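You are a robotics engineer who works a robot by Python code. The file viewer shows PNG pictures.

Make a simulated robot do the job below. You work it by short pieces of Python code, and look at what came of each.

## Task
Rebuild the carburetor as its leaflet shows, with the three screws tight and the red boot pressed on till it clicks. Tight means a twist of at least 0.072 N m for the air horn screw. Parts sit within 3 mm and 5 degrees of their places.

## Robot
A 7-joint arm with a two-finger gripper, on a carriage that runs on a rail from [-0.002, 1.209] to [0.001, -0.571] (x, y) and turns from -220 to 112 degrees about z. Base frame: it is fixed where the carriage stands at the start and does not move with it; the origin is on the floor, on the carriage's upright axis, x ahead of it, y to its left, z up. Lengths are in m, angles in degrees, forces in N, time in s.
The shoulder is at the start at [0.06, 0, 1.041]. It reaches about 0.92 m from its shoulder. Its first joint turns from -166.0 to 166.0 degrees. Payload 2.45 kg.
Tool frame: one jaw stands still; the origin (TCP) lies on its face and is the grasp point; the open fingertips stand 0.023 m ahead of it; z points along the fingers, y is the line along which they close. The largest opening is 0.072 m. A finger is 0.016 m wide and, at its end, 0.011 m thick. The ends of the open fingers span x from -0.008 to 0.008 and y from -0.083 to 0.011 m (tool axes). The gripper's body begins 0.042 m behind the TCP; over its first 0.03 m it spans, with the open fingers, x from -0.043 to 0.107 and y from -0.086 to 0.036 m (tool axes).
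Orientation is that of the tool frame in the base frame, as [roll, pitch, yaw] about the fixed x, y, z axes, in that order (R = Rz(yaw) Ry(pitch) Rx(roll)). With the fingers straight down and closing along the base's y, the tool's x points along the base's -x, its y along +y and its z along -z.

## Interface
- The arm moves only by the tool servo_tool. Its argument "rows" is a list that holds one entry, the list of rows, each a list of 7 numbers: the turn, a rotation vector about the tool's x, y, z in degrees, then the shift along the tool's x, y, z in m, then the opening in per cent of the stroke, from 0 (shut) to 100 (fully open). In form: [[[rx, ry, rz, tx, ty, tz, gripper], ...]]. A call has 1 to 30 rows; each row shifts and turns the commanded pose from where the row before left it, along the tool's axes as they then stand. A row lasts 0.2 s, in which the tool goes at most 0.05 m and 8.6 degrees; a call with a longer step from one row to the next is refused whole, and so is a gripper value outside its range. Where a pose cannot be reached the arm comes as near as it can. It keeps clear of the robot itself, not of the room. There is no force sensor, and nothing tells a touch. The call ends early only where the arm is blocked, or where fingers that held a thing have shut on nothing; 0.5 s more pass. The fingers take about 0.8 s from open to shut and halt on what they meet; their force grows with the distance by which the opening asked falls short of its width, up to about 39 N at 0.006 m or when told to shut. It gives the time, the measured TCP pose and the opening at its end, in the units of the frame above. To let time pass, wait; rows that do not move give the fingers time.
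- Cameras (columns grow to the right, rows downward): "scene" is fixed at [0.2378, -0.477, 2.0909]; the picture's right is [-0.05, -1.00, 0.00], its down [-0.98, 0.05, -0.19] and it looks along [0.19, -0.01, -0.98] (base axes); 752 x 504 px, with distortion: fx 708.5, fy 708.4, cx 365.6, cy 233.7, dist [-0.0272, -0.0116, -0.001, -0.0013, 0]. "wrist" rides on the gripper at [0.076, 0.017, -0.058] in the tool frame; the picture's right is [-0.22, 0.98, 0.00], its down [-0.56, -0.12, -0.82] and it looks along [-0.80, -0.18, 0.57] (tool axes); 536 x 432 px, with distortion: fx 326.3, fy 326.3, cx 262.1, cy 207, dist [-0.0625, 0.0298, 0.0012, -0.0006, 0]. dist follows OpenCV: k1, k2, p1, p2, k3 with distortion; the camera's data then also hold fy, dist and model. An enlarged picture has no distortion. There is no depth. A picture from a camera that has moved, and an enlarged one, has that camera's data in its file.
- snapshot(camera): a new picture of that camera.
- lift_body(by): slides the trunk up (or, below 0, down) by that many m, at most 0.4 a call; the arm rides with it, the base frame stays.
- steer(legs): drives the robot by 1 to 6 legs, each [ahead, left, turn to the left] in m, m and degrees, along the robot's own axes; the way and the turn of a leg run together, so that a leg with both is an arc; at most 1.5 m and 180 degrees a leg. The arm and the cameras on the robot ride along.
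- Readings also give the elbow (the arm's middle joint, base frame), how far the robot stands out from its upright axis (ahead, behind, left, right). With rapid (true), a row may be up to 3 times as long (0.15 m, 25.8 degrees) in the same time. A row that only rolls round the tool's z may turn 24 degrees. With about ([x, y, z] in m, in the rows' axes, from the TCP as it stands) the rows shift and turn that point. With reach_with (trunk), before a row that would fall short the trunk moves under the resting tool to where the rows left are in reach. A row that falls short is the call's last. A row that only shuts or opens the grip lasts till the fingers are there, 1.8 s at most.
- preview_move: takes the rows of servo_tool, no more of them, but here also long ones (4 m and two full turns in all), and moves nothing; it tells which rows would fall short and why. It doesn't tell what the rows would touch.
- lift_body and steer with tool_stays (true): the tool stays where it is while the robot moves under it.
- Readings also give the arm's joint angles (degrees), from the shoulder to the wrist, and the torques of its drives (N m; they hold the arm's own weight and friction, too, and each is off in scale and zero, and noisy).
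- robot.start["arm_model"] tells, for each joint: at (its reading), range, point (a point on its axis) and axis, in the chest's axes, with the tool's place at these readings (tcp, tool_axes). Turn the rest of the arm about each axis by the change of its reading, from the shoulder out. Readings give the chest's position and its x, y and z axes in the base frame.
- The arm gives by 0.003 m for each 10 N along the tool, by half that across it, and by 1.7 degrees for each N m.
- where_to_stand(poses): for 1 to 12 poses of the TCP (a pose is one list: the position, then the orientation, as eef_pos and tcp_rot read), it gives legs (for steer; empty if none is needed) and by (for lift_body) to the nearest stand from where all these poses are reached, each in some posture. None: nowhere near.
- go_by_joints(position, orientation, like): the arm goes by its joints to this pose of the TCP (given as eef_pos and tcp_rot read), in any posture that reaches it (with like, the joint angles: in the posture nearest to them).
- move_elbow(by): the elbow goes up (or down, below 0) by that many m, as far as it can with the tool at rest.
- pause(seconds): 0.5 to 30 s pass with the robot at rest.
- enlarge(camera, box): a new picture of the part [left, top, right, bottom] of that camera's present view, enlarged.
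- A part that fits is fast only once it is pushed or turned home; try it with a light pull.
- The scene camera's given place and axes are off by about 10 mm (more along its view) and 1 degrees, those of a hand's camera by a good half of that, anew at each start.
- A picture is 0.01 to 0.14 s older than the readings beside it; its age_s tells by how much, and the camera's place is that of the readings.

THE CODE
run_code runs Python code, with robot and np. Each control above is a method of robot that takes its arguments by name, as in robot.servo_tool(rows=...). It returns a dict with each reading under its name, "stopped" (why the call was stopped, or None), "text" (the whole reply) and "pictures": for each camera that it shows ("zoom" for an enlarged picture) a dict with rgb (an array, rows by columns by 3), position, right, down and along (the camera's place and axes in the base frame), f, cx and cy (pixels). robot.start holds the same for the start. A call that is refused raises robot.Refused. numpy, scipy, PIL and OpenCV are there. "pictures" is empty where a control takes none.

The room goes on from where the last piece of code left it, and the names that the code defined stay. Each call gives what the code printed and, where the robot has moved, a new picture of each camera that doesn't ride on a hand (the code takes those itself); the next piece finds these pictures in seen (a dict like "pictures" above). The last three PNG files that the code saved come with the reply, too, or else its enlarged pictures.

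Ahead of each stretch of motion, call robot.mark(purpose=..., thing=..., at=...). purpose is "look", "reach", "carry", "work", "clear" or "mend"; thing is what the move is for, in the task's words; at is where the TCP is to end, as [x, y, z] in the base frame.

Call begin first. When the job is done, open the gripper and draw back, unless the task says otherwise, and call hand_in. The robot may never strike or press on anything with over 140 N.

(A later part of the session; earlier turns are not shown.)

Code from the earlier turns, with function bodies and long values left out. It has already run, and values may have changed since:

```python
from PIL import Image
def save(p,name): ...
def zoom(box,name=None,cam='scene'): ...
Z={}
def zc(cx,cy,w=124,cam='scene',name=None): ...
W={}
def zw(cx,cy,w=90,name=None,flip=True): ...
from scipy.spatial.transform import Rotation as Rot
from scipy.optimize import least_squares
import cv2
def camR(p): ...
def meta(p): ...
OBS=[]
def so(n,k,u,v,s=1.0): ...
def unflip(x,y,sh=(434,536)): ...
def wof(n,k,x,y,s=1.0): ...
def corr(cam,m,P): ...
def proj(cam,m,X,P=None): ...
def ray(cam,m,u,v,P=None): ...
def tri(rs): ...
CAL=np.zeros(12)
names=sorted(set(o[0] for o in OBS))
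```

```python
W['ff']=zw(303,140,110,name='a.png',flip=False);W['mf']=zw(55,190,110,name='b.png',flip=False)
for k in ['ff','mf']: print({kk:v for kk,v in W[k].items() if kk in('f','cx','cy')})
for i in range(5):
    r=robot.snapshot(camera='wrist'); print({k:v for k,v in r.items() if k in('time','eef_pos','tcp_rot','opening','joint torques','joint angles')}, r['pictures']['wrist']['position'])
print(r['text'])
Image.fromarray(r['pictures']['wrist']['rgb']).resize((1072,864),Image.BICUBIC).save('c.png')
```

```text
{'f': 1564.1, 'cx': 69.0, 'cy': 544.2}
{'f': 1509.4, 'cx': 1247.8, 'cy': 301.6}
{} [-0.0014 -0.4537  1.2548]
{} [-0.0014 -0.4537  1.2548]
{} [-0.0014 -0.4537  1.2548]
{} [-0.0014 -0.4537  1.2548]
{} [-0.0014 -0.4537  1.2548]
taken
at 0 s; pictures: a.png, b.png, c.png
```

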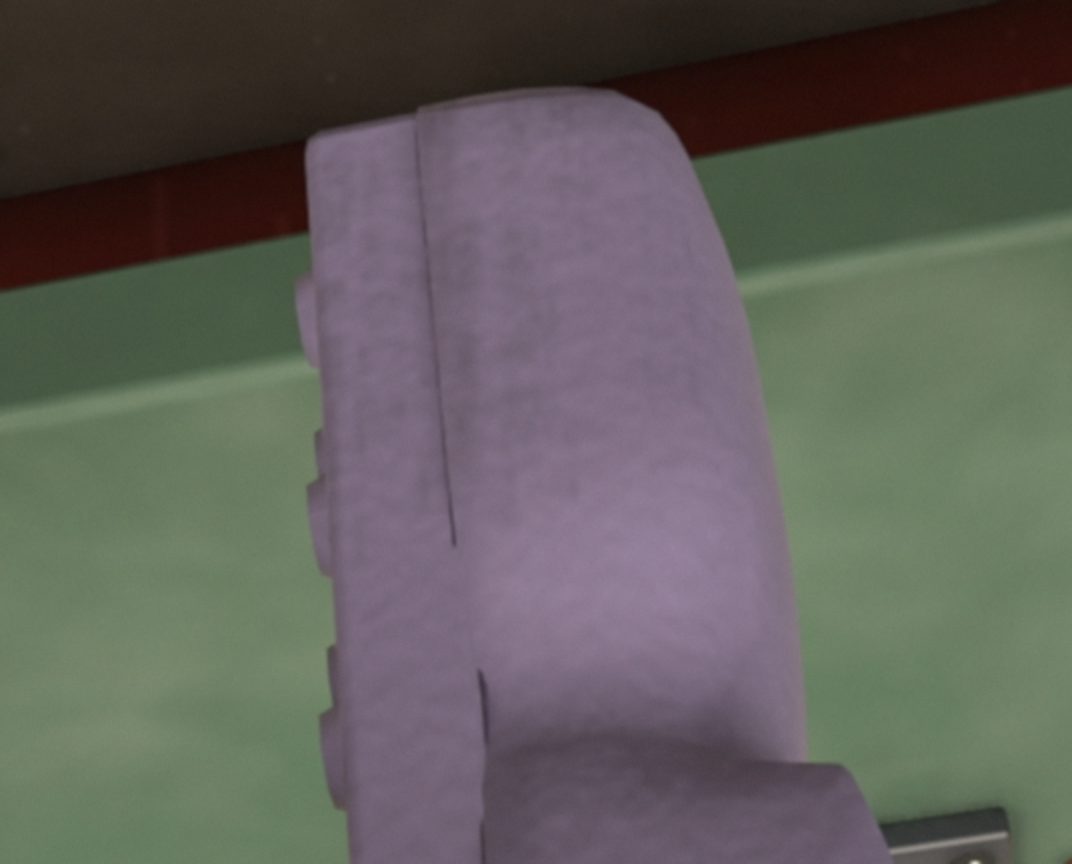

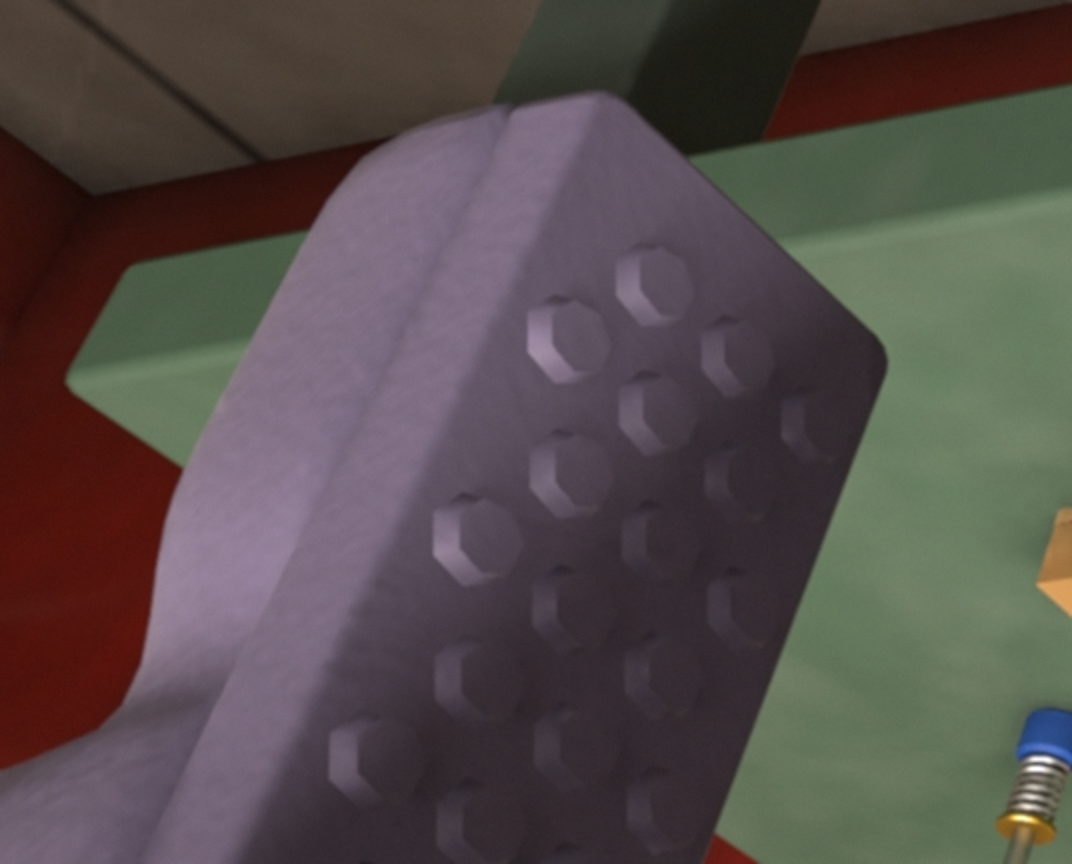

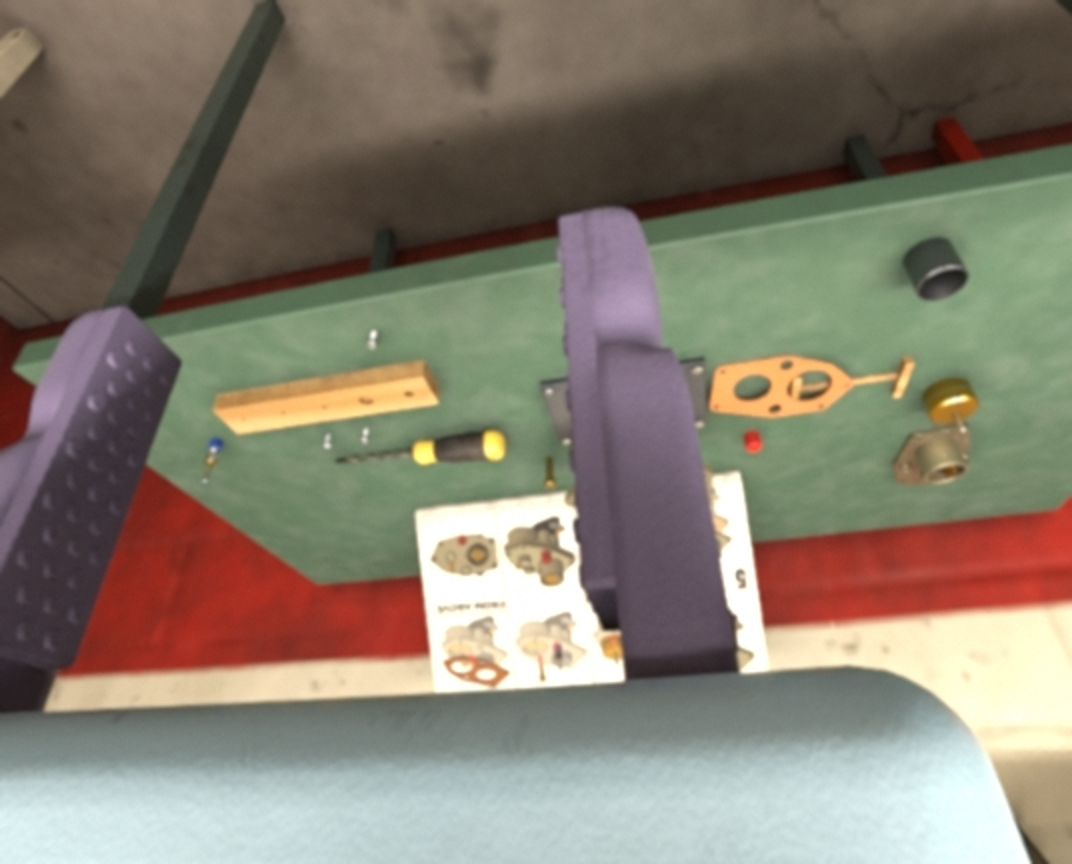

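```python
LEVEL=[['r1','r2','r3','r4','r5','rc1','rc2'],['h_tip','h_dow','h_lr'],['b1','b2'],['s1','s2']]
def ba0():
    names=sorted(set(o[0] for o in OBS)); idx={n:i for i,n in enumerate(names)}
    X0=np.array([tri([ray(*o[1:5]) for o in OBS if o[0]==n])[0] for n in names])
    sig=np.array([.007,.007,.012,.012,.012,.012,.004,.004,.006,.007,.007,.007])
    def res(x):
        P=x[:12];X=x[12:].reshape(-1,3);r=[P/sig]
        for n,c,m,u,v,s in OBS: r.append((proj(c,m,X[idx[n]],P)-[u,v])/s)
        for g in LEVEL:
            z=np.array([X[idx[n],2] for n in g]); r.append((z-z.mean())/0.0001)
        return np.concatenate(r)
    s=least_squares(res,np.r_[np.zeros(12),X0.ravel()],x_scale=0.001)
    print('cost',s.cost,len(s.fun)); C=np.linalg.inv(s.jac.T@s.jac); print(s.x[:12]); print(np.sqrt(np.diag(C))[:15])
    return s.x[:12],{n:s.x[12:].reshape(-1,3)[i] for n,i in idx.items()}
CAL,PT=ba0()
for n in PT: print(n,PT[n])
def un2(x,y,sh=(434,536)): return ((x+.5)*sh[1]/1072-.5), ((y+.5)*sh[0]/864-.5)
R0=Rot.from_euler('xyz',[180,0,180],degrees=True).as_matrix()
m=meta(W['ff']); tcp=m['pos']-R0@np.array([.076,.017,-.058]); print(tcp)
for k,p,uv in [('ff',(.008,0,.023),(305,137)),('mf',(.008,-.072,.023),(610,90)),('mf',(-.008,-.072,.023),(893,352))]:
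    print(proj('w',meta(W[k]),tcp+R0@np.array(p),np.zeros(12)),proj('w',meta(W[k]),tcp+R0@np.array(p)),un2(*uv))
AM=robot.start['arm_model']
def fk(q,chest=np.array([0,0,1.0401]),allp=False):
    R=np.eye(3);t=np.zeros(3);pts=[]
    for i in range(7):
        a=np.array(AM['axis'][i]);a/=np.linalg.norm(a);p=np.array(AM['point'][i]); pts.append(R@p+t+chest)
        Ri=Rot.from_rotvec(a*np.radians(q[i]-AM['at'][i])).as_matrix(); ti=p-Ri@p
        t=R@ti+t;R=R@Ri
    out=(R@np.array(AM['tcp'])+t+chest,R@np.array(AM['tool_axes']).T)
    return out+(np.array(pts),) if allp else out
print(fk(robot.start['joint angles']))
print(robot.where_to_stand(poses=[[.42,-.19,.89,180,0,180],[.625,-.14,.91,180,0,180],[.565,-.5,1.0,180,0,180],[.745,-.12,.9,180,0,270],[.52,-.92,.93,180,0,180],[.66,-.57,.91,180,0,180]]))
print(robot.where_to_stand(poses=[[.52,-.92,.93,180,0,180]]))
```

```text
cost 4.015733614848908 142
[-0.0029  0.0008 -0.0013 -0.0075  0.0031 -0.0114 -0.0009  0.0002  0.0009 -0.0037  0.0007  0.0085]
[0.0048 0.0062 0.011  0.0066 0.0043 0.0059 0.0036 0.004  0.0055 0.0038 0.0052 0.004  0.0094 0.0051 0.0072]
B_tip [ 0.5515 -0.5314  0.9718]
b1 [ 0.597  -0.5407  0.8744]
b2 [ 0.5041 -0.5421  0.8744]
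boot [ 0.6481 -0.3391  0.8802]
d_tip [ 0.5837 -0.8083  0.8683]
f_pin [ 0.607  -0.1463  0.911 ]
g_dow [ 0.585  -0.2763  0.8766]
g_lo [ 0.5226 -0.3138  0.866 ]
g_rl [ 0.5194 -0.3737  0.8655]
g_ru [ 0.566  -0.3801  0.8735]
g_tip [ 0.5592 -0.2544  0.8722]
g_up [ 0.5807 -0.3219  0.8761]
h_boss [ 0.7521 -0.1528  0.8734]
h_dow [ 0.7964 -0.1448  0.8672]
h_lr [ 0.6919 -0.1541  0.8672]
h_tip [ 0.8102 -0.114   0.8672]
jet [ 0.644  -0.5682  0.8998]
p_top [ 0.5195 -0.9223  0.9155]
r1 [ 0.4627 -0.6697  0.883 ]
r2 [ 0.4632 -0.7144  0.883 ]
r3 [ 0.4638 -0.7592  0.883 ]
r4 [ 0.4642 -0.8038  0.883 ]
r5 [ 0.4648 -0.8487  0.883 ]
rc1 [ 0.4866 -0.8703  0.883 ]
rc2 [ 0.4434 -0.8707  0.883 ]
s1 [ 0.5383 -0.7501  0.8783]
s2 [ 0.5384 -0.7944  0.8783]
v_top [ 0.4054 -0.2154  0.8958]
[ 0.0746 -0.4707  1.1968]
[ 41.1843 150.2954] [ 49.6203 137.9074] (152.25, 68.56828703703704)
[314.2009  78.3698] [314.0386  76.3262] (304.75, 44.95949074074074)
[446.8532 204.9529] [448.8083 203.2752] (446.25, 176.56597222222223)
(array([ 0.0723, -0.4692,  1.197 ]), array([[-1.    ,  0.0004, -0.0006],
       [ 0.0004,  1.    ,  0.0007],
       [ 0.0006,  0.0007, -1.    ]]))
{'stopped': None, 'text': 'legs: None\nby: None', 'legs': None, 'by': None, 'pictures': {}}
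{'stopped': None, 'text': 'legs: [[0.0009, -0.5686, 0.0]]\nby: 0.0', 'legs': [[0.0009, -0.5686, 0.0]], 'by': 0.0, 'pictures': {}}
at 0 s; pictures: scene
```

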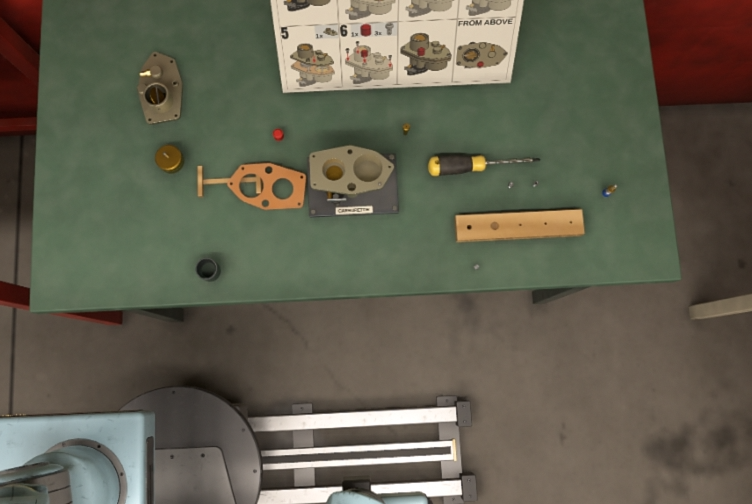

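```python
from scipy.spatial.transform import Slerp
from scipy.interpolate import PchipInterpolator, CubicSpline
def RY(yaw,tilt=0,roll=0):
    # fingers down, given yaw; tilt about tool y (positive: fingers swing toward tool +x)
    return (Rot.from_euler('xyz',[180,0,yaw],degrees=True)*Rot.from_euler('y',tilt,degrees=True)*Rot.from_euler('x',roll,degrees=True)).as_matrix()
class S: pass
S.p=np.array(robot.start['eef_pos']);S.R=RY(180);S.g=100.;S.last=robot.start;LOG=[]
def mkrows(poses,p0=None,R0=None):
    p=S.p if p0 is None else p0;R=S.R if R0 is None else R0;rows=[]
    for (p1,R1,g) in poses:
        rows.append([*np.degrees(Rot.from_matrix(R.T@R1).as_rotvec()),*(R.T@(p1-p)),float(np.clip(g,0,100))]);p,R=p1,R1
    return [[float(v) for v in r] for r in rows]
def show(r):
    Rm=Rot.from_euler('xyz',r['tcp_rot'],degrees=True).as_matrix()
    print('t',r['time'],'pos',r['eef_pos'],'rot',r['tcp_rot'],'open',r['opening'],'| err mm',np.round((np.array(r['eef_pos'])-S.p)*1e3,1),'deg',np.round(np.degrees(Rot.from_matrix(Rm@S.R.T).as_rotvec()),2),'stopped',r['stopped'])
    print('   q',r['joint angles'],'tau',r['joint torques'],'chest',r['chest position'])
def run(poses,quiet=False,**kw):
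    for i in range(0,len(poses),30):
        ch=poses[i:i+30]; r=robot.servo_tool(rows=[mkrows(ch)],**kw)
        S.p,S.R,S.g=np.array(ch[-1][0]),ch[-1][1],ch[-1][2];S.last=r;LOG.append((S.p.copy(),S.R.copy(),{k:v for k,v in r.items() if k!='pictures'}))
        if not quiet or r['stopped']: show(r)
        if r['stopped']: print(r['text']); raise RuntimeError('stopped')
    return r
def path(wps,v=0.04,w=7.5,blend=0.04,ramp=2.0,g0=None,p0=None,Rs=None):
    # wps: list of (pos,R,grip); rounded corners, eased ends
    P=[S.p if p0 is None else p0]+[np.array(x[0],float) for x in wps];RR=[S.R if Rs is None else Rs]+[x[1] for x in wps];G=[S.g if g0 is None else g0]+[x[2] for x in wps]
    d=[max(np.linalg.norm(P[i+1]-P[i])/v,np.degrees(Rot.from_matrix(RR[i].T@RR[i+1]).magnitude())/w,1e-3) for i in range(len(wps))]
    T=np.r_[0,np.cumsum(d)];sl=Slerp(T,Rot.from_matrix(RR));P=np.array(P)
    lin=lambda t:np.array([np.interp(t,T,P[:,k]) for k in range(3)])
    def pos(t):
        for i in range(1,len(T)-1):
            b=min(blend/v,d[i-1]/2,d[i]/2)
            if abs(t-T[i])<b:
                s=(t-T[i]+b)/(2*b);return (1-s)**2*lin(T[i]-b)+2*s*(1-s)*P[i]+s*s*lin(T[i]+b)
        return lin(t)
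    n=1
    while True:
        sp=np.minimum(1,np.minimum(np.arange(1,n+1),np.arange(n,0,-1))/(ramp+1))
        if sp.sum()>=T[-1]:break
        n+=1
    ts=np.minimum(np.cumsum(sp)/sp.sum()*T[-1],T[-1])
    return [(pos(t),sl(t).as_matrix(),float(np.interp(t,T,G))) for t in ts]
def prev(poses):
    st=max(1,int(np.ceil(len(poses)/29)));pp=poses[::-1][::st][::-1]
    r=robot.preview_move(rows=[mkrows(pp)]);print(r['text']);return r
ps=path([((0.25,-0.32,1.14),RY(195,-14),100)])
print(len(ps),ps[-1][1][:,2]);prev(ps+path([((0.40,-0.195,0.96),RY(200),100),((0.40,-0.195,0.90),RY(200),100)],p0=ps[-1][0],Rs=ps[-1][1]))
robot.mark(purpose='reach',thing='venturi',at=[0.40,-0.197,0.91])
r=run(ps);print(r['text'],list(r['pictures']))
p=robot.snapshot(camera='wrist')['pictures']['wrist'];Image.fromarray(p['rgb'][::-1,::-1]).resize((1072,864),Image.BICUBIC).save('a.png')
Rm=Rot.from_euler('xyz',r['tcp_rot'],degrees=True).as_matrix();print(Rm.T@(p['position']-r['eef_pos']),Rm.T@camR(p))
```

```text
8 [ 0.2337  0.0626 -0.9703]
every row is in reach
t 2.1 pos [0.25, -0.3215, 1.1379] rot [-180.0, 13.9, -164.8] open 0.0719 | err mm [ 0.  -1.5 -2.1] deg [-0.03  0.1   0.2 ] stopped None
   q [68.2, 3.7, 2.3, 116.3, -3.2, 69.2, -108.3] tau [2.22, -15.04, 0.15, -9.05, 0.5, 0.06, -0.08] chest [-0.0003, -0.0004, 1.0401]
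time: 2.1
eef_pos: [0.25, -0.3215, 1.1379]
tcp_rot: [-180.0, 13.9, -164.8]
opening: 0.0719
joint angles: [68.2, 3.7, 2.3, 116.3, -3.2, 69.2, -108.3]
joint torques: [2.22, -15.04, 0.15, -9.05, 0.5, 0.06, -0.08]
elbow: [0.0854, -0.0578, 1.4429]
joints allow a turn about the tool's z of: [280.0, -60.0]
trunk travel left (down, up): [-0.524, 0.066]
robot x, y, heading: [-0.0001, 0.0017, -0.2]
stands out: [0.283, 0.228, 1.419, 0.781]
chest position: [-0.0003, -0.0004, 1.0401]
chest axes: [[1.0, 0.0, 0.0], [0.0, 1.0, 0.0001], [0.0, -0.0001, 1.0]] []
[ 0.0763  0.0153 -0.0598] [[-0.2173 -0.5595 -0.7999]
 [ 0.9761 -0.1259 -0.1771]
 [-0.0016 -0.8192  0.5735]]
at 2 s; pictures: scene, a.png
```

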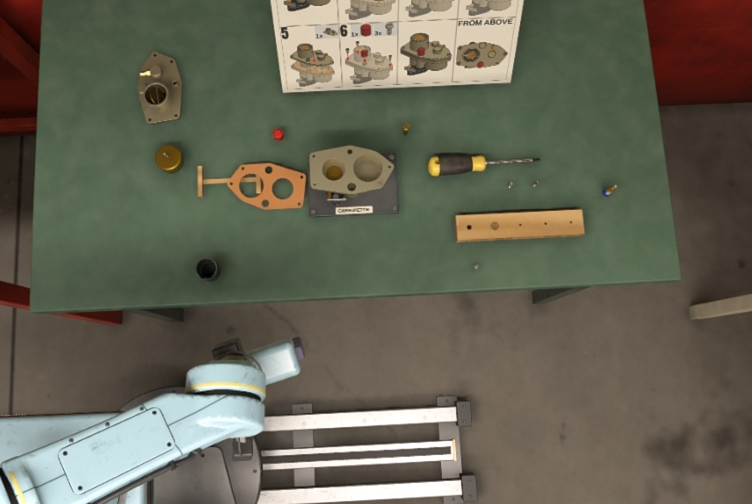

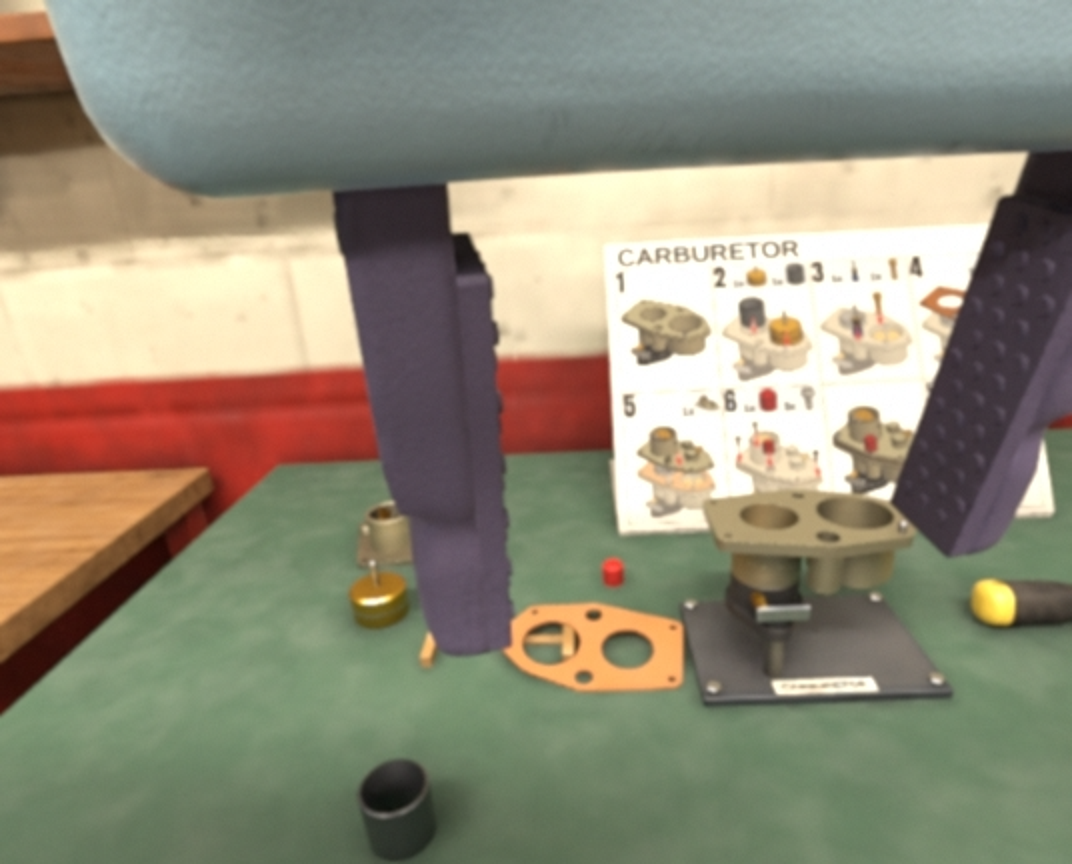

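```python
VIEW={}
def zf(key,x,y,w=90,name=None):
    # x,y in the flipped 2x full picture
    cx=535-((x+.5)/2-.5);cy=431-((y+.5)/2-.5);h=w*432/536
    cx=min(max(cx,w/2),536-w/2);cy=min(max(cy,h/2),432-h/2)
    W[key]=zw(cx,cy,w,name);W[key]['stop']=len(LOG);return W[key]
zf('leaf',830,310,130,'a.png');zf('body1',810,540,120,'b.png');zf('gas1',600,630,110,'c.png')
zf('vent1',397,800);zf('float1',380,570);zf('base1',815,650,150)
def poseinfo():
    r=S.last;p=robot.snapshot(camera='wrist')['pictures']['wrist']
    f,Rf=fk(r['joint angles'],np.array(r['chest position']))
    print('cam in cmd',S.R.T@(p['position']-S.p),'fk-cmd',(f-S.p)*1e3,'fk rot',np.degrees(Rot.from_matrix(Rf@S.R.T).as_rotvec()),'cam rot',np.degrees(Rot.from_matrix(camR(p)@RM.T@S.R.T).as_rotvec()))
    return p
RM=RY(180).T@camR(robot.start['pictures']['wrist'])
p=poseinfo()
```

```text
cam in cmd [ 0.0771  0.0135 -0.058 ] fk-cmd [-0.4883 -1.5417 -2.5403] fk rot [0.0272 0.1954 0.278 ] cam rot [0.1037 0.0925 0.172 ]
at 2 s; pictures: a.png, b.png, c.png
```

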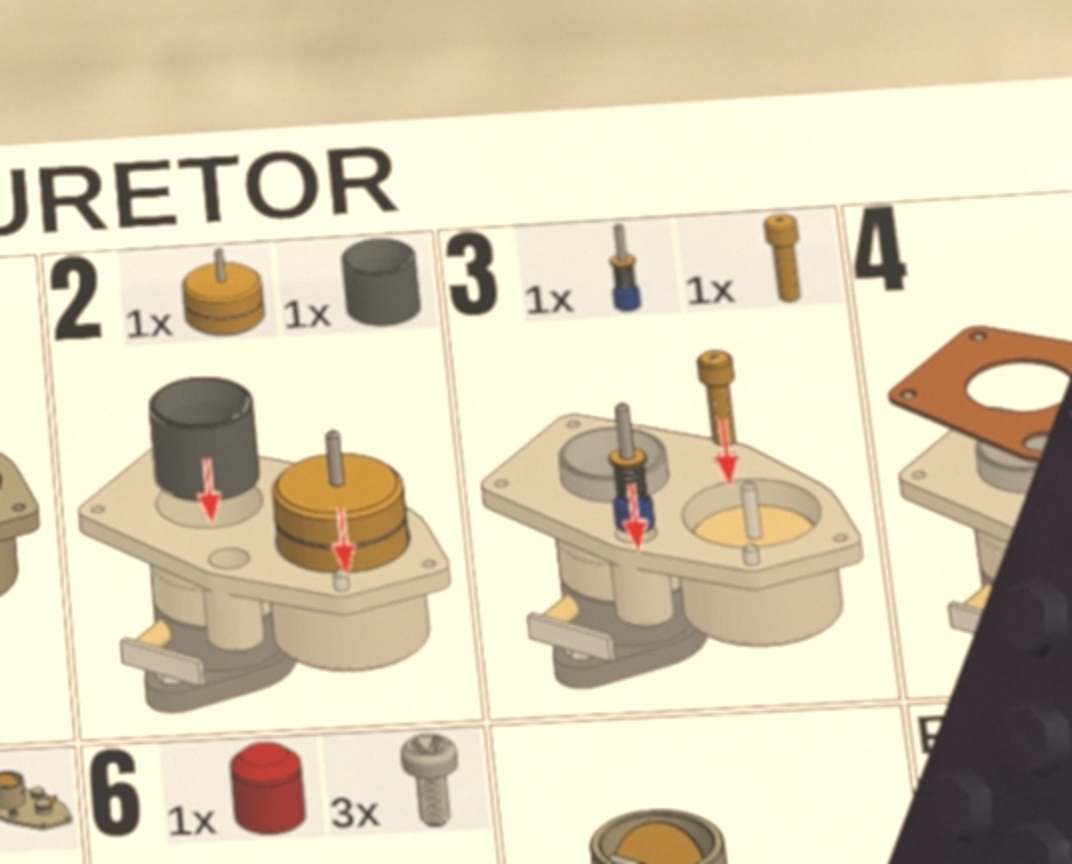

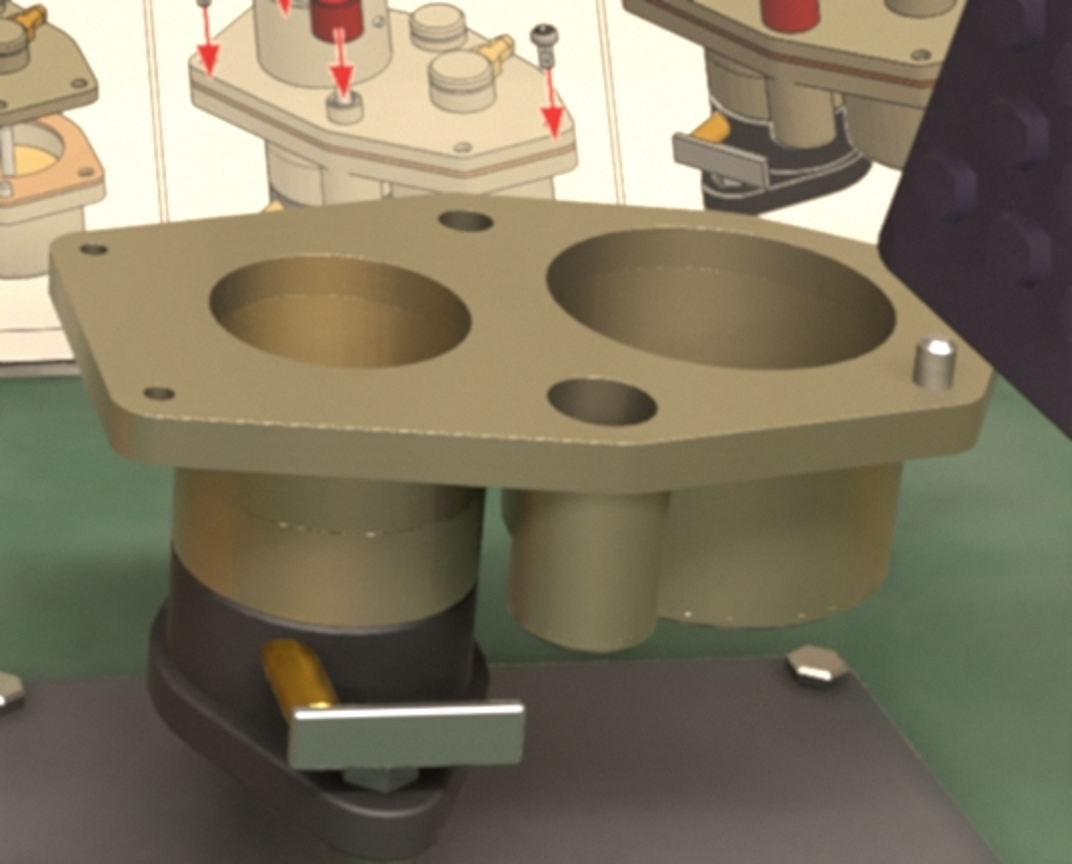

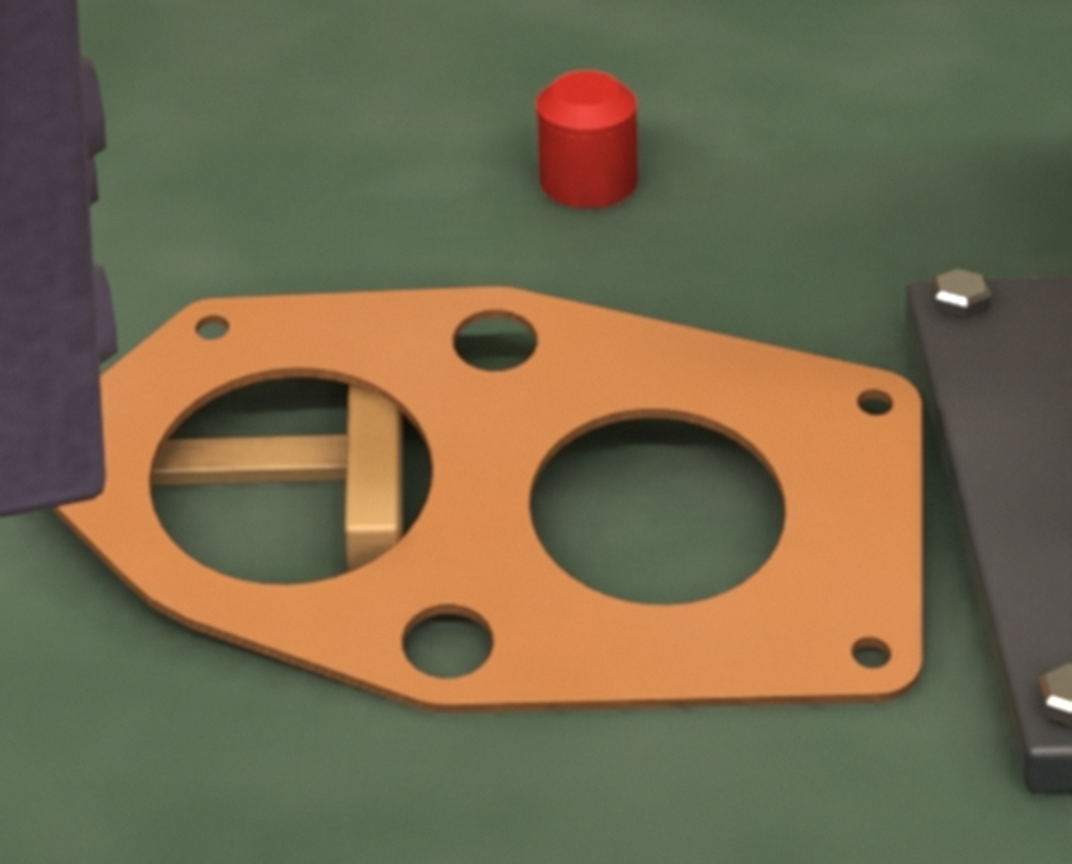

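```python
from scipy import ndimage as ndi
from scipy.sparse import lil_matrix
TM=np.array([.076,.017,-.058]); SC=meta(robot.start['pictures']['scene'])
STOP={}
def addstop(i,r,p):
    f,Rf=fk(r['joint angles'],np.array(r['chest position']));Rr=Rot.from_euler('xyz',r['tcp_rot'],degrees=True).as_matrix();Rc=camR(p)@RM.T
    R=Rot.from_matrix([Rf,Rr,Rc]).mean().as_matrix();pc=np.array(p['position'])-R@TM;pr=np.array(r['eef_pos'])
    p0=0.6*f+0.2*pc+0.2*pr
    STOP[i]=dict(p0=p0,R0=R,d=np.zeros(6),fk=f,pr=pr,pc=pc,cmd=S.p.copy(),Rcmd=S.R.copy(),open=r['opening'])
addstop(0,robot.start,robot.start['pictures']['wrist']);addstop(1,S.last,p)
for k in W: W[k].setdefault('stop',0)
for k in Z: Z[k]['stop']='s'
def rv(v): return cv2.Rodrigues(np.asarray(v,float))[0]
def toolpose(i,d=None):
    s=STOP[i];d=s['d'] if d is None else d; return s['p0']+d[:3], rv(d[3:])@s['R0']
def campose(i,P=None,d=None):
    P=CAL if P is None else P
    if i=='s': return SC['pos']+SC['R']@P[:3],SC['R']@rv(P[3:6])
    t,R=TM+RM@P[6:9],RM@rv(P[9:12])
    if i=='t': return t,R
    p,Rt=toolpose(i,d); return p+Rt@t,Rt@R
def PJ(pic,X,fr=None):
    c,R=campose(pic['stop'] if fr is None else fr);x=(np.asarray(X,float)-c)@R
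    return np.stack([pic['f']*x[...,0]/x[...,2]+pic['cx'],pic['f']*x[...,1]/x[...,2]+pic['cy']],-1)
def RAY(pic,u,v,fr=None):
    c,R=campose(pic['stop'] if fr is None else fr);d=R@np.array([(u-pic['cx'])/pic['f'],(v-pic['cy'])/pic['f'],1]);return c,d/np.linalg.norm(d)
def HIT(pic,u,v,z,ax=2,fr=None):
    c,d=RAY(pic,u,v,fr);return c+d*(z-c[ax])/d[ax]
OB=[(n,'s' if c=='s' else 0,(u-m['cx'])/m['f'],(v-m['cy'])/m['f'],0.6*s/m['f']) for n,c,m,u,v,s in OBS]
def ob(n,pic,u,v,s=0.6,fr=None):
    st=pic['stop'] if fr is None else fr
    OB[:]=[o for o in OB if not(o[0]==n and o[1]==st)]
    OB.append((n,st,(u-pic['cx'])/pic['f'],(v-pic['cy'])/pic['f'],s/pic['f']))
def obf(n,k,x,y,s=0.6): ob(n,W[k],*unflip(x,y,W[k]['rgb'].shape),s)
FING=[]
for k,pp,uv in [('ff',(.008,0,.023),(305,137)),('mf',(.008,-.072,.023),(610,90)),('mf',(-.008,-.072,.023),(893,352))]:
    u,v=un2(*uv);FING.append((np.array(pp),(u-W[k]['cx'])/W[k]['f'],(v-W[k]['cy'])/W[k]['f'],0.004))
for n,a,b in [('B_lf',(143.5,99),(93.5,249)),('B_ln',(150,269.5),(159.5,393)),('B_jet',(363,70.5),(466,220.5)),('B_pump',(373,283.5),(602,401.5)),('B_dowtop',(543.5,262),(937,343))]:
    ob(n,Z['body'],*a);obf(n,'body1',*b,1.5 if 'dow' in n else .6)
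obf('b1','body1',817,659)
for n,b in [('g_dow',(212,326.5)),('g_up',(495.5,340)),('g_lo',(448,641)),('g_ru',(875,402)),('g_rl',(871,652.5))]: obf(n,'gas1',*b)
obf('boot','gas1',587,87,1.2)
LEVEL.append(['B_tip','B_lf','B_ln','B_jet','B_pump'])
def ba(verbose=True):
    global CAL
    cnt={}
    for o in OB: cnt.setdefault(o[0],set()).add(o[1])
    names=sorted(n for n in cnt if len(cnt[n])>1);idx={n:i for i,n in enumerate(names)}
    obs=[o for o in OB if o[0] in idx];st=sorted(set(o[1] for o in obs)-{'s'})
    for n in names:
        if n not in PT:
            rs=[]
            for o in obs:
                if o[0]==n: c,R=campose(o[1]);d=R@np.array([o[2],o[3],1]);rs.append((c,d/np.linalg.norm(d)))
            PT[n]=tri(rs)[0]
    sig=np.array([.007,.007,.015,.012,.012,.012,.005,.005,.009,.008,.008,.008]);ss=np.array([.0006]*3+[.0015]*3)
    grp={s:(np.array([idx[o[0]] for o in obs if o[1]==s]),np.array([o[2:5] for o in obs if o[1]==s])) for s in ['s']+st}
    lev=[[idx[n] for n in g if n in idx] for g in LEVEL];ns=len(st)
    def res(x,det=False):
        P=x[:12];D=x[12:12+6*ns].reshape(-1,6);X=x[12+6*ns:].reshape(-1,3);r=[P/sig,(D/ss).ravel()];o={}
        for j,s in enumerate(['s']+st):
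            c,R=campose(s,P,D[j-1]);ii,m=grp[s];y=(X[ii]-c)@R;e=(y[:,:2]/y[:,2:]-m[:,:2])/m[:,2:];r.append(e.ravel());o[s]=e
        c,R=campose('t',P)
        for pp,a,b,s in FING: y=(pp-c)@R;r.append((y[:2]/y[2]-[a,b])/s)
        if det: return o,np.array(r[-len(FING):])
        for g in lev: z=X[g,2];r.append((z-z.mean())/0.0001)
        return np.concatenate(r)
    s=least_squares(res,np.r_[CAL,np.concatenate([STOP[i]['d'] for i in st]),np.concatenate([PT[n] for n in names])],x_scale=0.001,method='lm')
    CAL=s.x[:12].copy()
    for j,i in enumerate(st): STOP[i]['d']=s.x[12+6*j:18+6*j].copy()
    for n,i in idx.items(): PT[n]=s.x[12+6*ns:].reshape(-1,3)[i].copy()
    if verbose:
        sd=np.sqrt(np.diag(np.linalg.inv(s.jac.T@s.jac)));print('cost',round(s.cost,1),'n',len(s.fun)-len(s.x));print('CAL',CAL);print('sd ',sd[:12],'pt sd',sd[-3:]);print('mount',campose('t')[0])
        o,fr=res(s.x,True);print('finger res',fr.ravel())
        for k in o:
            for i,e in zip(grp[k][0],o[k]):
                if np.abs(e).max()>2.5: print(' outlier',k,names[i],e)
        for i in st[-4:]: print(' stop',i,STOP[i]['d'][:3]*1e3,np.degrees(STOP[i]['d'][3:]))
ba()
for n in PT: print(n,PT[n])
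```

```text
cost 15.1 n 76
CAL [ 0.0048  0.0005 -0.0001 -0.      0.0047 -0.0039 -0.0064  0.0009  0.0123 -0.0074 -0.0048  0.0131]
sd  [0.0025 0.0048 0.0039 0.0044 0.0022 0.0031 0.0004 0.0004 0.0007 0.0024 0.003  0.0021] pt sd [0.0022 0.0014 0.0019]
mount [ 0.067   0.0084 -0.0517]
finger res [-0.6122 -0.1148 -0.4297 -0.7514  1.0285  0.9757]
 stop 0 [ 0.2747 -0.1143  0.3467] [-0.0111 -0.0858 -0.021 ]
 stop 1 [-0.2694  0.149  -0.3462] [ 0.0095  0.0756 -0.0033]
B_tip [ 0.5611 -0.5423  0.968 ]
b1 [ 0.6076 -0.5521  0.8701]
b2 [ 0.514  -0.5527  0.87  ]
boot [ 0.6601 -0.3501  0.8771]
d_tip [ 0.5922 -0.8209  0.8638]
f_pin [ 0.6201 -0.156   0.9073]
g_dow [ 0.5974 -0.2863  0.8725]
g_lo [ 0.5345 -0.3236  0.8616]
g_rl [ 0.5308 -0.3837  0.8611]
g_ru [ 0.5776 -0.3905  0.8692]
g_tip [ 0.5716 -0.2642  0.868 ]
g_up [ 0.5927 -0.3322  0.8718]
h_boss [ 0.7664 -0.1635  0.8699]
h_dow [ 0.8112 -0.1557  0.8638]
h_lr [ 0.7058 -0.1644  0.8638]
h_tip [ 0.8253 -0.1248  0.8638]
jet [ 0.6544 -0.5801  0.8959]
p_top [ 0.5265 -0.9349  0.911 ]
r1 [ 0.4715 -0.6806  0.8781]
r2 [ 0.4716 -0.7255  0.8781]
r3 [ 0.4719 -0.7705  0.8781]
r4 [ 0.472  -0.8154  0.8781]
r5 [ 0.4722 -0.8604  0.8781]
rc1 [ 0.494  -0.8824  0.8781]
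rc2 [ 0.4505 -0.8823  0.8781]
s1 [ 0.5469 -0.762   0.8738]
s2 [ 0.5467 -0.8066  0.8738]
v_top [ 0.4172 -0.224   0.8912]
B_dowtop [ 0.5322 -0.5245  0.9743]
B_jet [ 0.5898 -0.4783  0.968 ]
B_lf [ 0.5845 -0.4183  0.968 ]
B_ln [ 0.5366 -0.4186  0.968 ]
B_pump [ 0.53   -0.4785  0.968 ]
at 2 s; pictures: none, as the robot has not moved
```

```python
def basis(n):
    n=np.array(n,float);n/=np.linalg.norm(n);a=np.array([1.,0,0]) if abs(n[0])<.9 else np.array([0,1.,0]);a=a-n*(a@n);a/=np.linalg.norm(a);return a,np.cross(n,a)
def circ(C,r,n=(0,0,1),th=None):
    th=np.linspace(0,2*np.pi,90) if th is None else th;a,b=basis(n);return np.asarray(C)+r*(np.outer(np.cos(th),a)+np.outer(np.sin(th),b))
def edges(pic,uv,nn,sr,sm=0.8):
    im=ndi.gaussian_filter(pic['rgb'].astype(float),(sm,sm,0));H,Wd=im.shape[:2];t=np.arange(-sr,sr+.01,.25)
    q=uv[:,None]+t[None,:,None]*nn[:,None];ok=((q[...,0]>1)&(q[...,0]<Wd-2)&(q[...,1]>1)&(q[...,1]<H-2)).all(1)
    v=np.stack([ndi.map_coordinates(im[...,c],[q[...,1],q[...,0]],order=3,mode='nearest') for c in range(3)],-1)
    g=np.linalg.norm(np.gradient(v,axis=1),axis=2)*4;j=g.argmax(1);gm=g.max(1);ok&=(j>0)&(j<len(t)-1)&(gm>2.5)
    return uv+t[j][:,None]*nn,ok
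def fitc(pic,C,r,n=(0,0,1),arcs=[(0,360)],srs=(8,4,2),fixr=False,fr=None,free='xy',name=None,sg=0.4,pr=True):
    th=np.radians(np.concatenate([np.arange(a,b,3.) for a,b in arcs]));C=np.array(C,float);a,b=basis(n);nz=np.cross(a,b)
    B=np.array([{'x':a,'y':b,'z':nz}[c] for c in free]).reshape(-1,3)
    for sr in srs:
        uv=PJ(pic,circ(C,r,n,th),fr);tg=PJ(pic,circ(C,r,n,th+1e-3),fr)-uv;nn=np.c_[tg[:,1],-tg[:,0]];nn/=np.linalg.norm(nn,axis=1)[:,None]
        e,ok=edges(pic,uv,nn,sr)
        f=lambda x:((PJ(pic,circ(C+x[:len(B)]@B,r if fixr else r+x[-1],n,th),fr)-e)*nn).sum(1)[ok]
        s=least_squares(f,np.zeros(len(B)+(0 if fixr else 1)),loss='cauchy',f_scale=max(.4,sr/6),x_scale=1e-3);C=C+s.x[:len(B)]@B;r=r if fixr else r+s.x[-1]
    if pr: print(name or '',np.round(C*1e3,2),'D',round(2e3*r,2),'inl',(np.abs(s.fun)<1).sum(),'/',len(th),'med',round(np.median(np.abs(s.fun)),2))
    if name: ob(name,pic,*PJ(pic,C,fr),sg,fr)
    return C,r
def draw(pic,curves,name,fr=None,k=2,pts=[]):
    flip=pic['stop']!='s';im=pic['rgb'];H,Wd=im.shape[:2]
    sz=(1072,864) if flip else (int(Wd*1.5),int(H*1.5))
    im=cv2.resize(np.ascontiguousarray(im[::-1,::-1] if flip else im),sz,interpolation=cv2.INTER_CUBIC)
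    def tf(c):
        uv=PJ(pic,c,fr)
        if flip: uv=np.array([Wd-1,H-1])-uv
        return (uv+.5)*[sz[0]/Wd,sz[1]/H]-.5
    cols=[(0,255,255),(255,0,255),(255,255,0),(0,255,0),(255,80,80)]
    for i,c in enumerate(curves):
        for q in tf(np.atleast_2d(c)):
            if np.abs(q).max()<5000: cv2.circle(im,tuple(int(x) for x in np.round(q*16)),16,cols[i%5],-1,cv2.LINE_AA,4)
    Image.fromarray(im).save(name)
zB=PT['B_tip'][2];cs=[]
for n,uv,r in [('B_vent',(265,178),.0195),('B_bowl',(471.5,168),.0245),('B_pump',(373,283.5),.0075),('B_jet',(363,70.5),.0043),('B_lf',(143.5,99),.0023),('B_ln',(150,269.5),.0023)]:
    C,r=fitc(Z['body'],HIT(Z['body'],*uv,zB),r,srs=(3,2),name=n);C,r=fitc(W['body1'],C,r,srs=(3,2),name=n);cs.append(circ(C,r))
fitc(Z['body'],PT['B_tip'],.0023,srs=(3,2),name='B_tip')
LEVEL[-1]+=['B_vent','B_bowl']
Cv,rvv=fitc(Z['vent'],HIT(Z['vent'],365,258,.891),.0185,srs=(3,2))
draw(W['vent1'],[circ(Cv,rvv),circ(Cv-[0,0,.033],rvv)],'a.png');draw(Z['vent'],[circ(Cv,rvv),circ(Cv-[0,0,.033],rvv)],'b.png');draw(W['float1'],[PT['f_pin']],'c.png')
```

```text
B_vent [ 560.93 -450.45  968.03] D 37.98 inl 113 / 120 med 0.02
B_vent [ 560.7  -450.35  968.03] D 37.56 inl 120 / 120 med 0.2
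B_bowl [ 561.03 -506.38  968.03] D 47.83 inl 109 / 120 med 0.18
B_bowl [ 561.05 -506.35  968.03] D 47.55 inl 117 / 120 med 0.24
B_pump [ 529.96 -478.5   968.03] D 14.39 inl 120 / 120 med 0.02
B_pump [ 530.03 -478.49  968.03] D 14.14 inl 120 / 120 med 0.22
B_jet [ 589.78 -478.28  968.03] D 8.4 inl 120 / 120 med 0.02
B_jet [ 589.66 -478.18  968.03] D 8.08 inl 120 / 120 med 0.05
B_lf [ 584.57 -418.38  968.03] D 4.39 inl 120 / 120 med 0.03
B_lf [ 584.28 -418.23  968.03] D 4.12 inl 120 / 120 med 0.03
B_ln [ 536.71 -418.53  968.03] D 4.47 inl 120 / 120 med 0.06
B_ln [ 536.63 -418.47  968.03] D 4.19 inl 120 / 120 med 0.05
B_tip [ 561.1  -542.32  968.03] D 4.46 inl 120 / 120 med 0.02
 [ 417.17 -224.21  891.  ] D 36.67 inl 77 / 120 med 0.28
at 2 s; pictures: a.png, b.png, c.png
```

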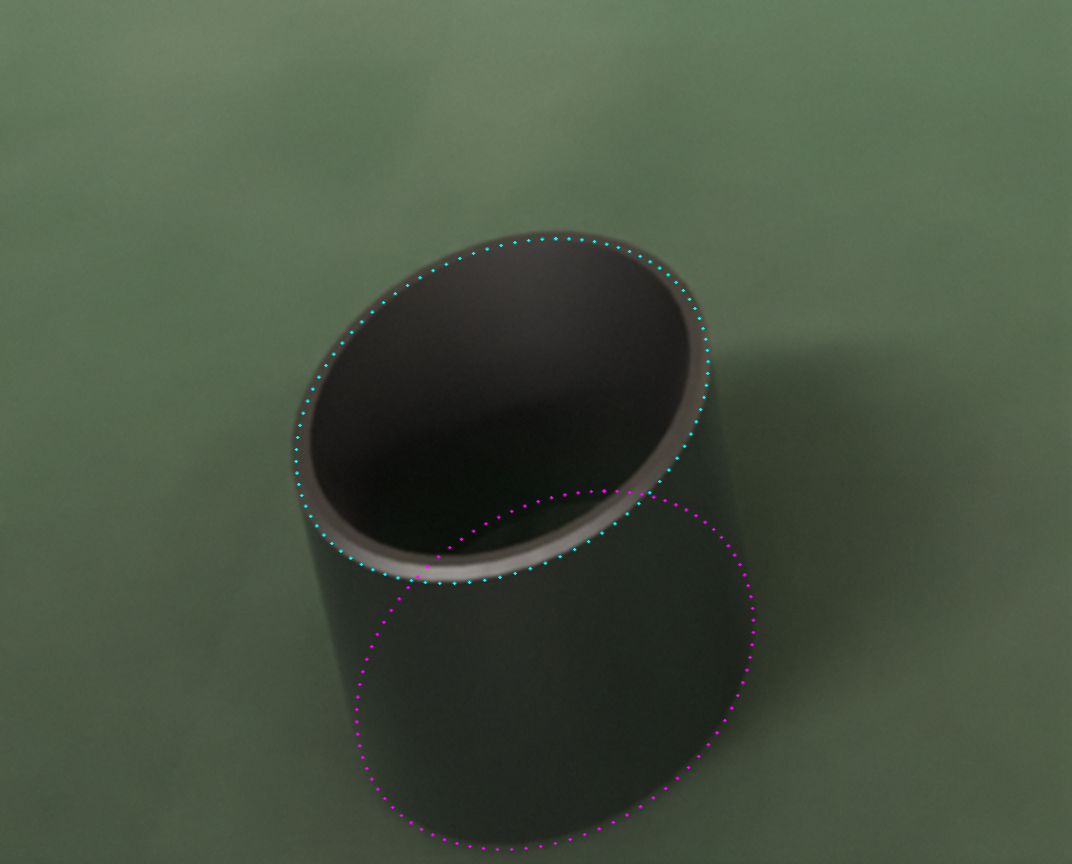

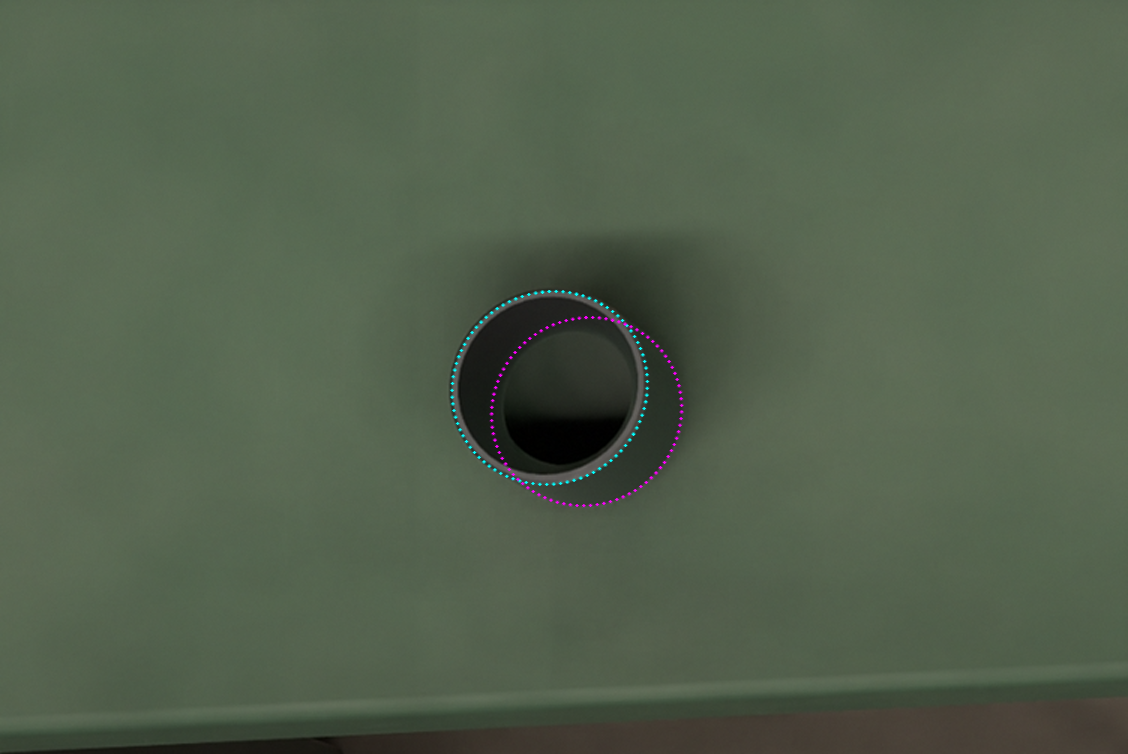

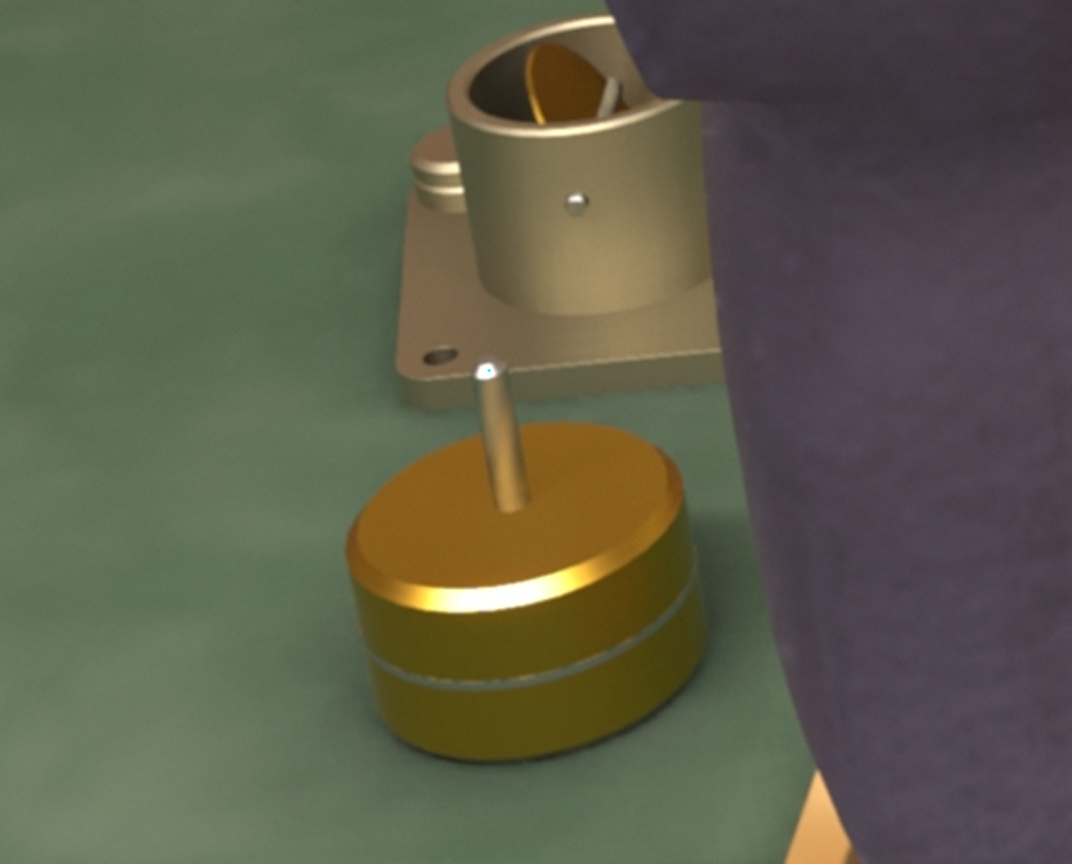

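```python
obf('f_pin','float1',490,368,1.2)
for pic in (Z['vent'],W['vent'],W['vent1']): C,r=fitc(pic,Cv,.0167,srs=(2.5,1.5),name='v_top')
ba()
zB=PT['B_tip'][2]
c1,_=fitc(Z['body'],PT['B_vent']-[0,0,.024],.0189,arcs=[(-50,50)],fixr=True,free='z',srs=(5,3))
c2,_=fitc(Z['body'],PT['B_bowl']-[0,0,.037],.0239,arcs=[(-50,50)],fixr=True,free='z',srs=(5,3))
c3,_=fitc(Z['body'],PT['B_pump']-[0,0,.034],.0072,arcs=[(-40,40)],fixr=True,free='z',srs=(5,3))
c4,_=fitc(W['vent1'],PT['v_top']-[0,0,.032],.0185,arcs=[(130,270)],fixr=True,free='z',srs=(5,3))
print(zB-c1[2],zB-c2[2],zB-c3[2],PT['v_top'])
draw(Z['body'],[circ(c1,.0189),circ(c2,.0239),circ(c3,.0072)],'b.png')
def tcp_for(X,R,off):  # TCP such that the tool-frame point off lies at X
    return np.array(X,float)-R@np.array(off,float)
Rg=RY(215)
pg=tcp_for(PT['v_top'],Rg,[0,-.0185-.004,.023-.008])
print(pg)
ps=path([(pg+[0,0,.035],Rg,72)]);prev(ps+[(pg,Rg,72)])
```

```text
v_top [ 417.57 -223.89  891.  ] D 33.81 inl 120 / 120 med 0.0
v_top [ 417.78 -223.73  891.  ] D 33.56 inl 45 / 120 med 0.27
v_top [ 417.41 -224.07  891.  ] D 33.85 inl 36 / 120 med 0.27
cost 16.5 n 84
CAL [ 0.0047  0.0004  0.0001 -0.0001  0.0048 -0.0039 -0.0064  0.0009  0.0124 -0.0073 -0.0049  0.0135]
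sd  [0.0021 0.0044 0.0035 0.004  0.0019 0.0029 0.0004 0.0004 0.0007 0.0022 0.0028 0.002 ] pt sd [0.0019 0.0013 0.0017]
mount [ 0.067   0.0084 -0.0516]
finger res [-0.5346 -0.1971 -0.4875 -0.7138  1.0061  1.026 ]
 stop 0 [ 0.1959 -0.1426  0.133 ] [-0.0189 -0.1055 -0.0044]
 stop 1 [-0.1915  0.1769 -0.1323] [ 0.0178  0.0981 -0.0175]
 [ 560.97 -450.51  943.3 ] D 37.8 inl 33 / 34 med 0.02
 [ 561.08 -506.45  929.49] D 47.8 inl 34 / 34 med 0.0
 [ 530.03 -478.56  935.73] D 14.4 inl 26 / 27 med 0.18
 [ 417.59 -223.99  858.45] D 37.0 inl 45 / 47 med 0.24
0.02460359508722243 0.03842037032312984 0.032178469918709984 [ 0.4176 -0.224   0.8911]
[ 0.4047 -0.2056  0.9061]
every row is in reach
at 2 s; pictures: scene, b.png
```

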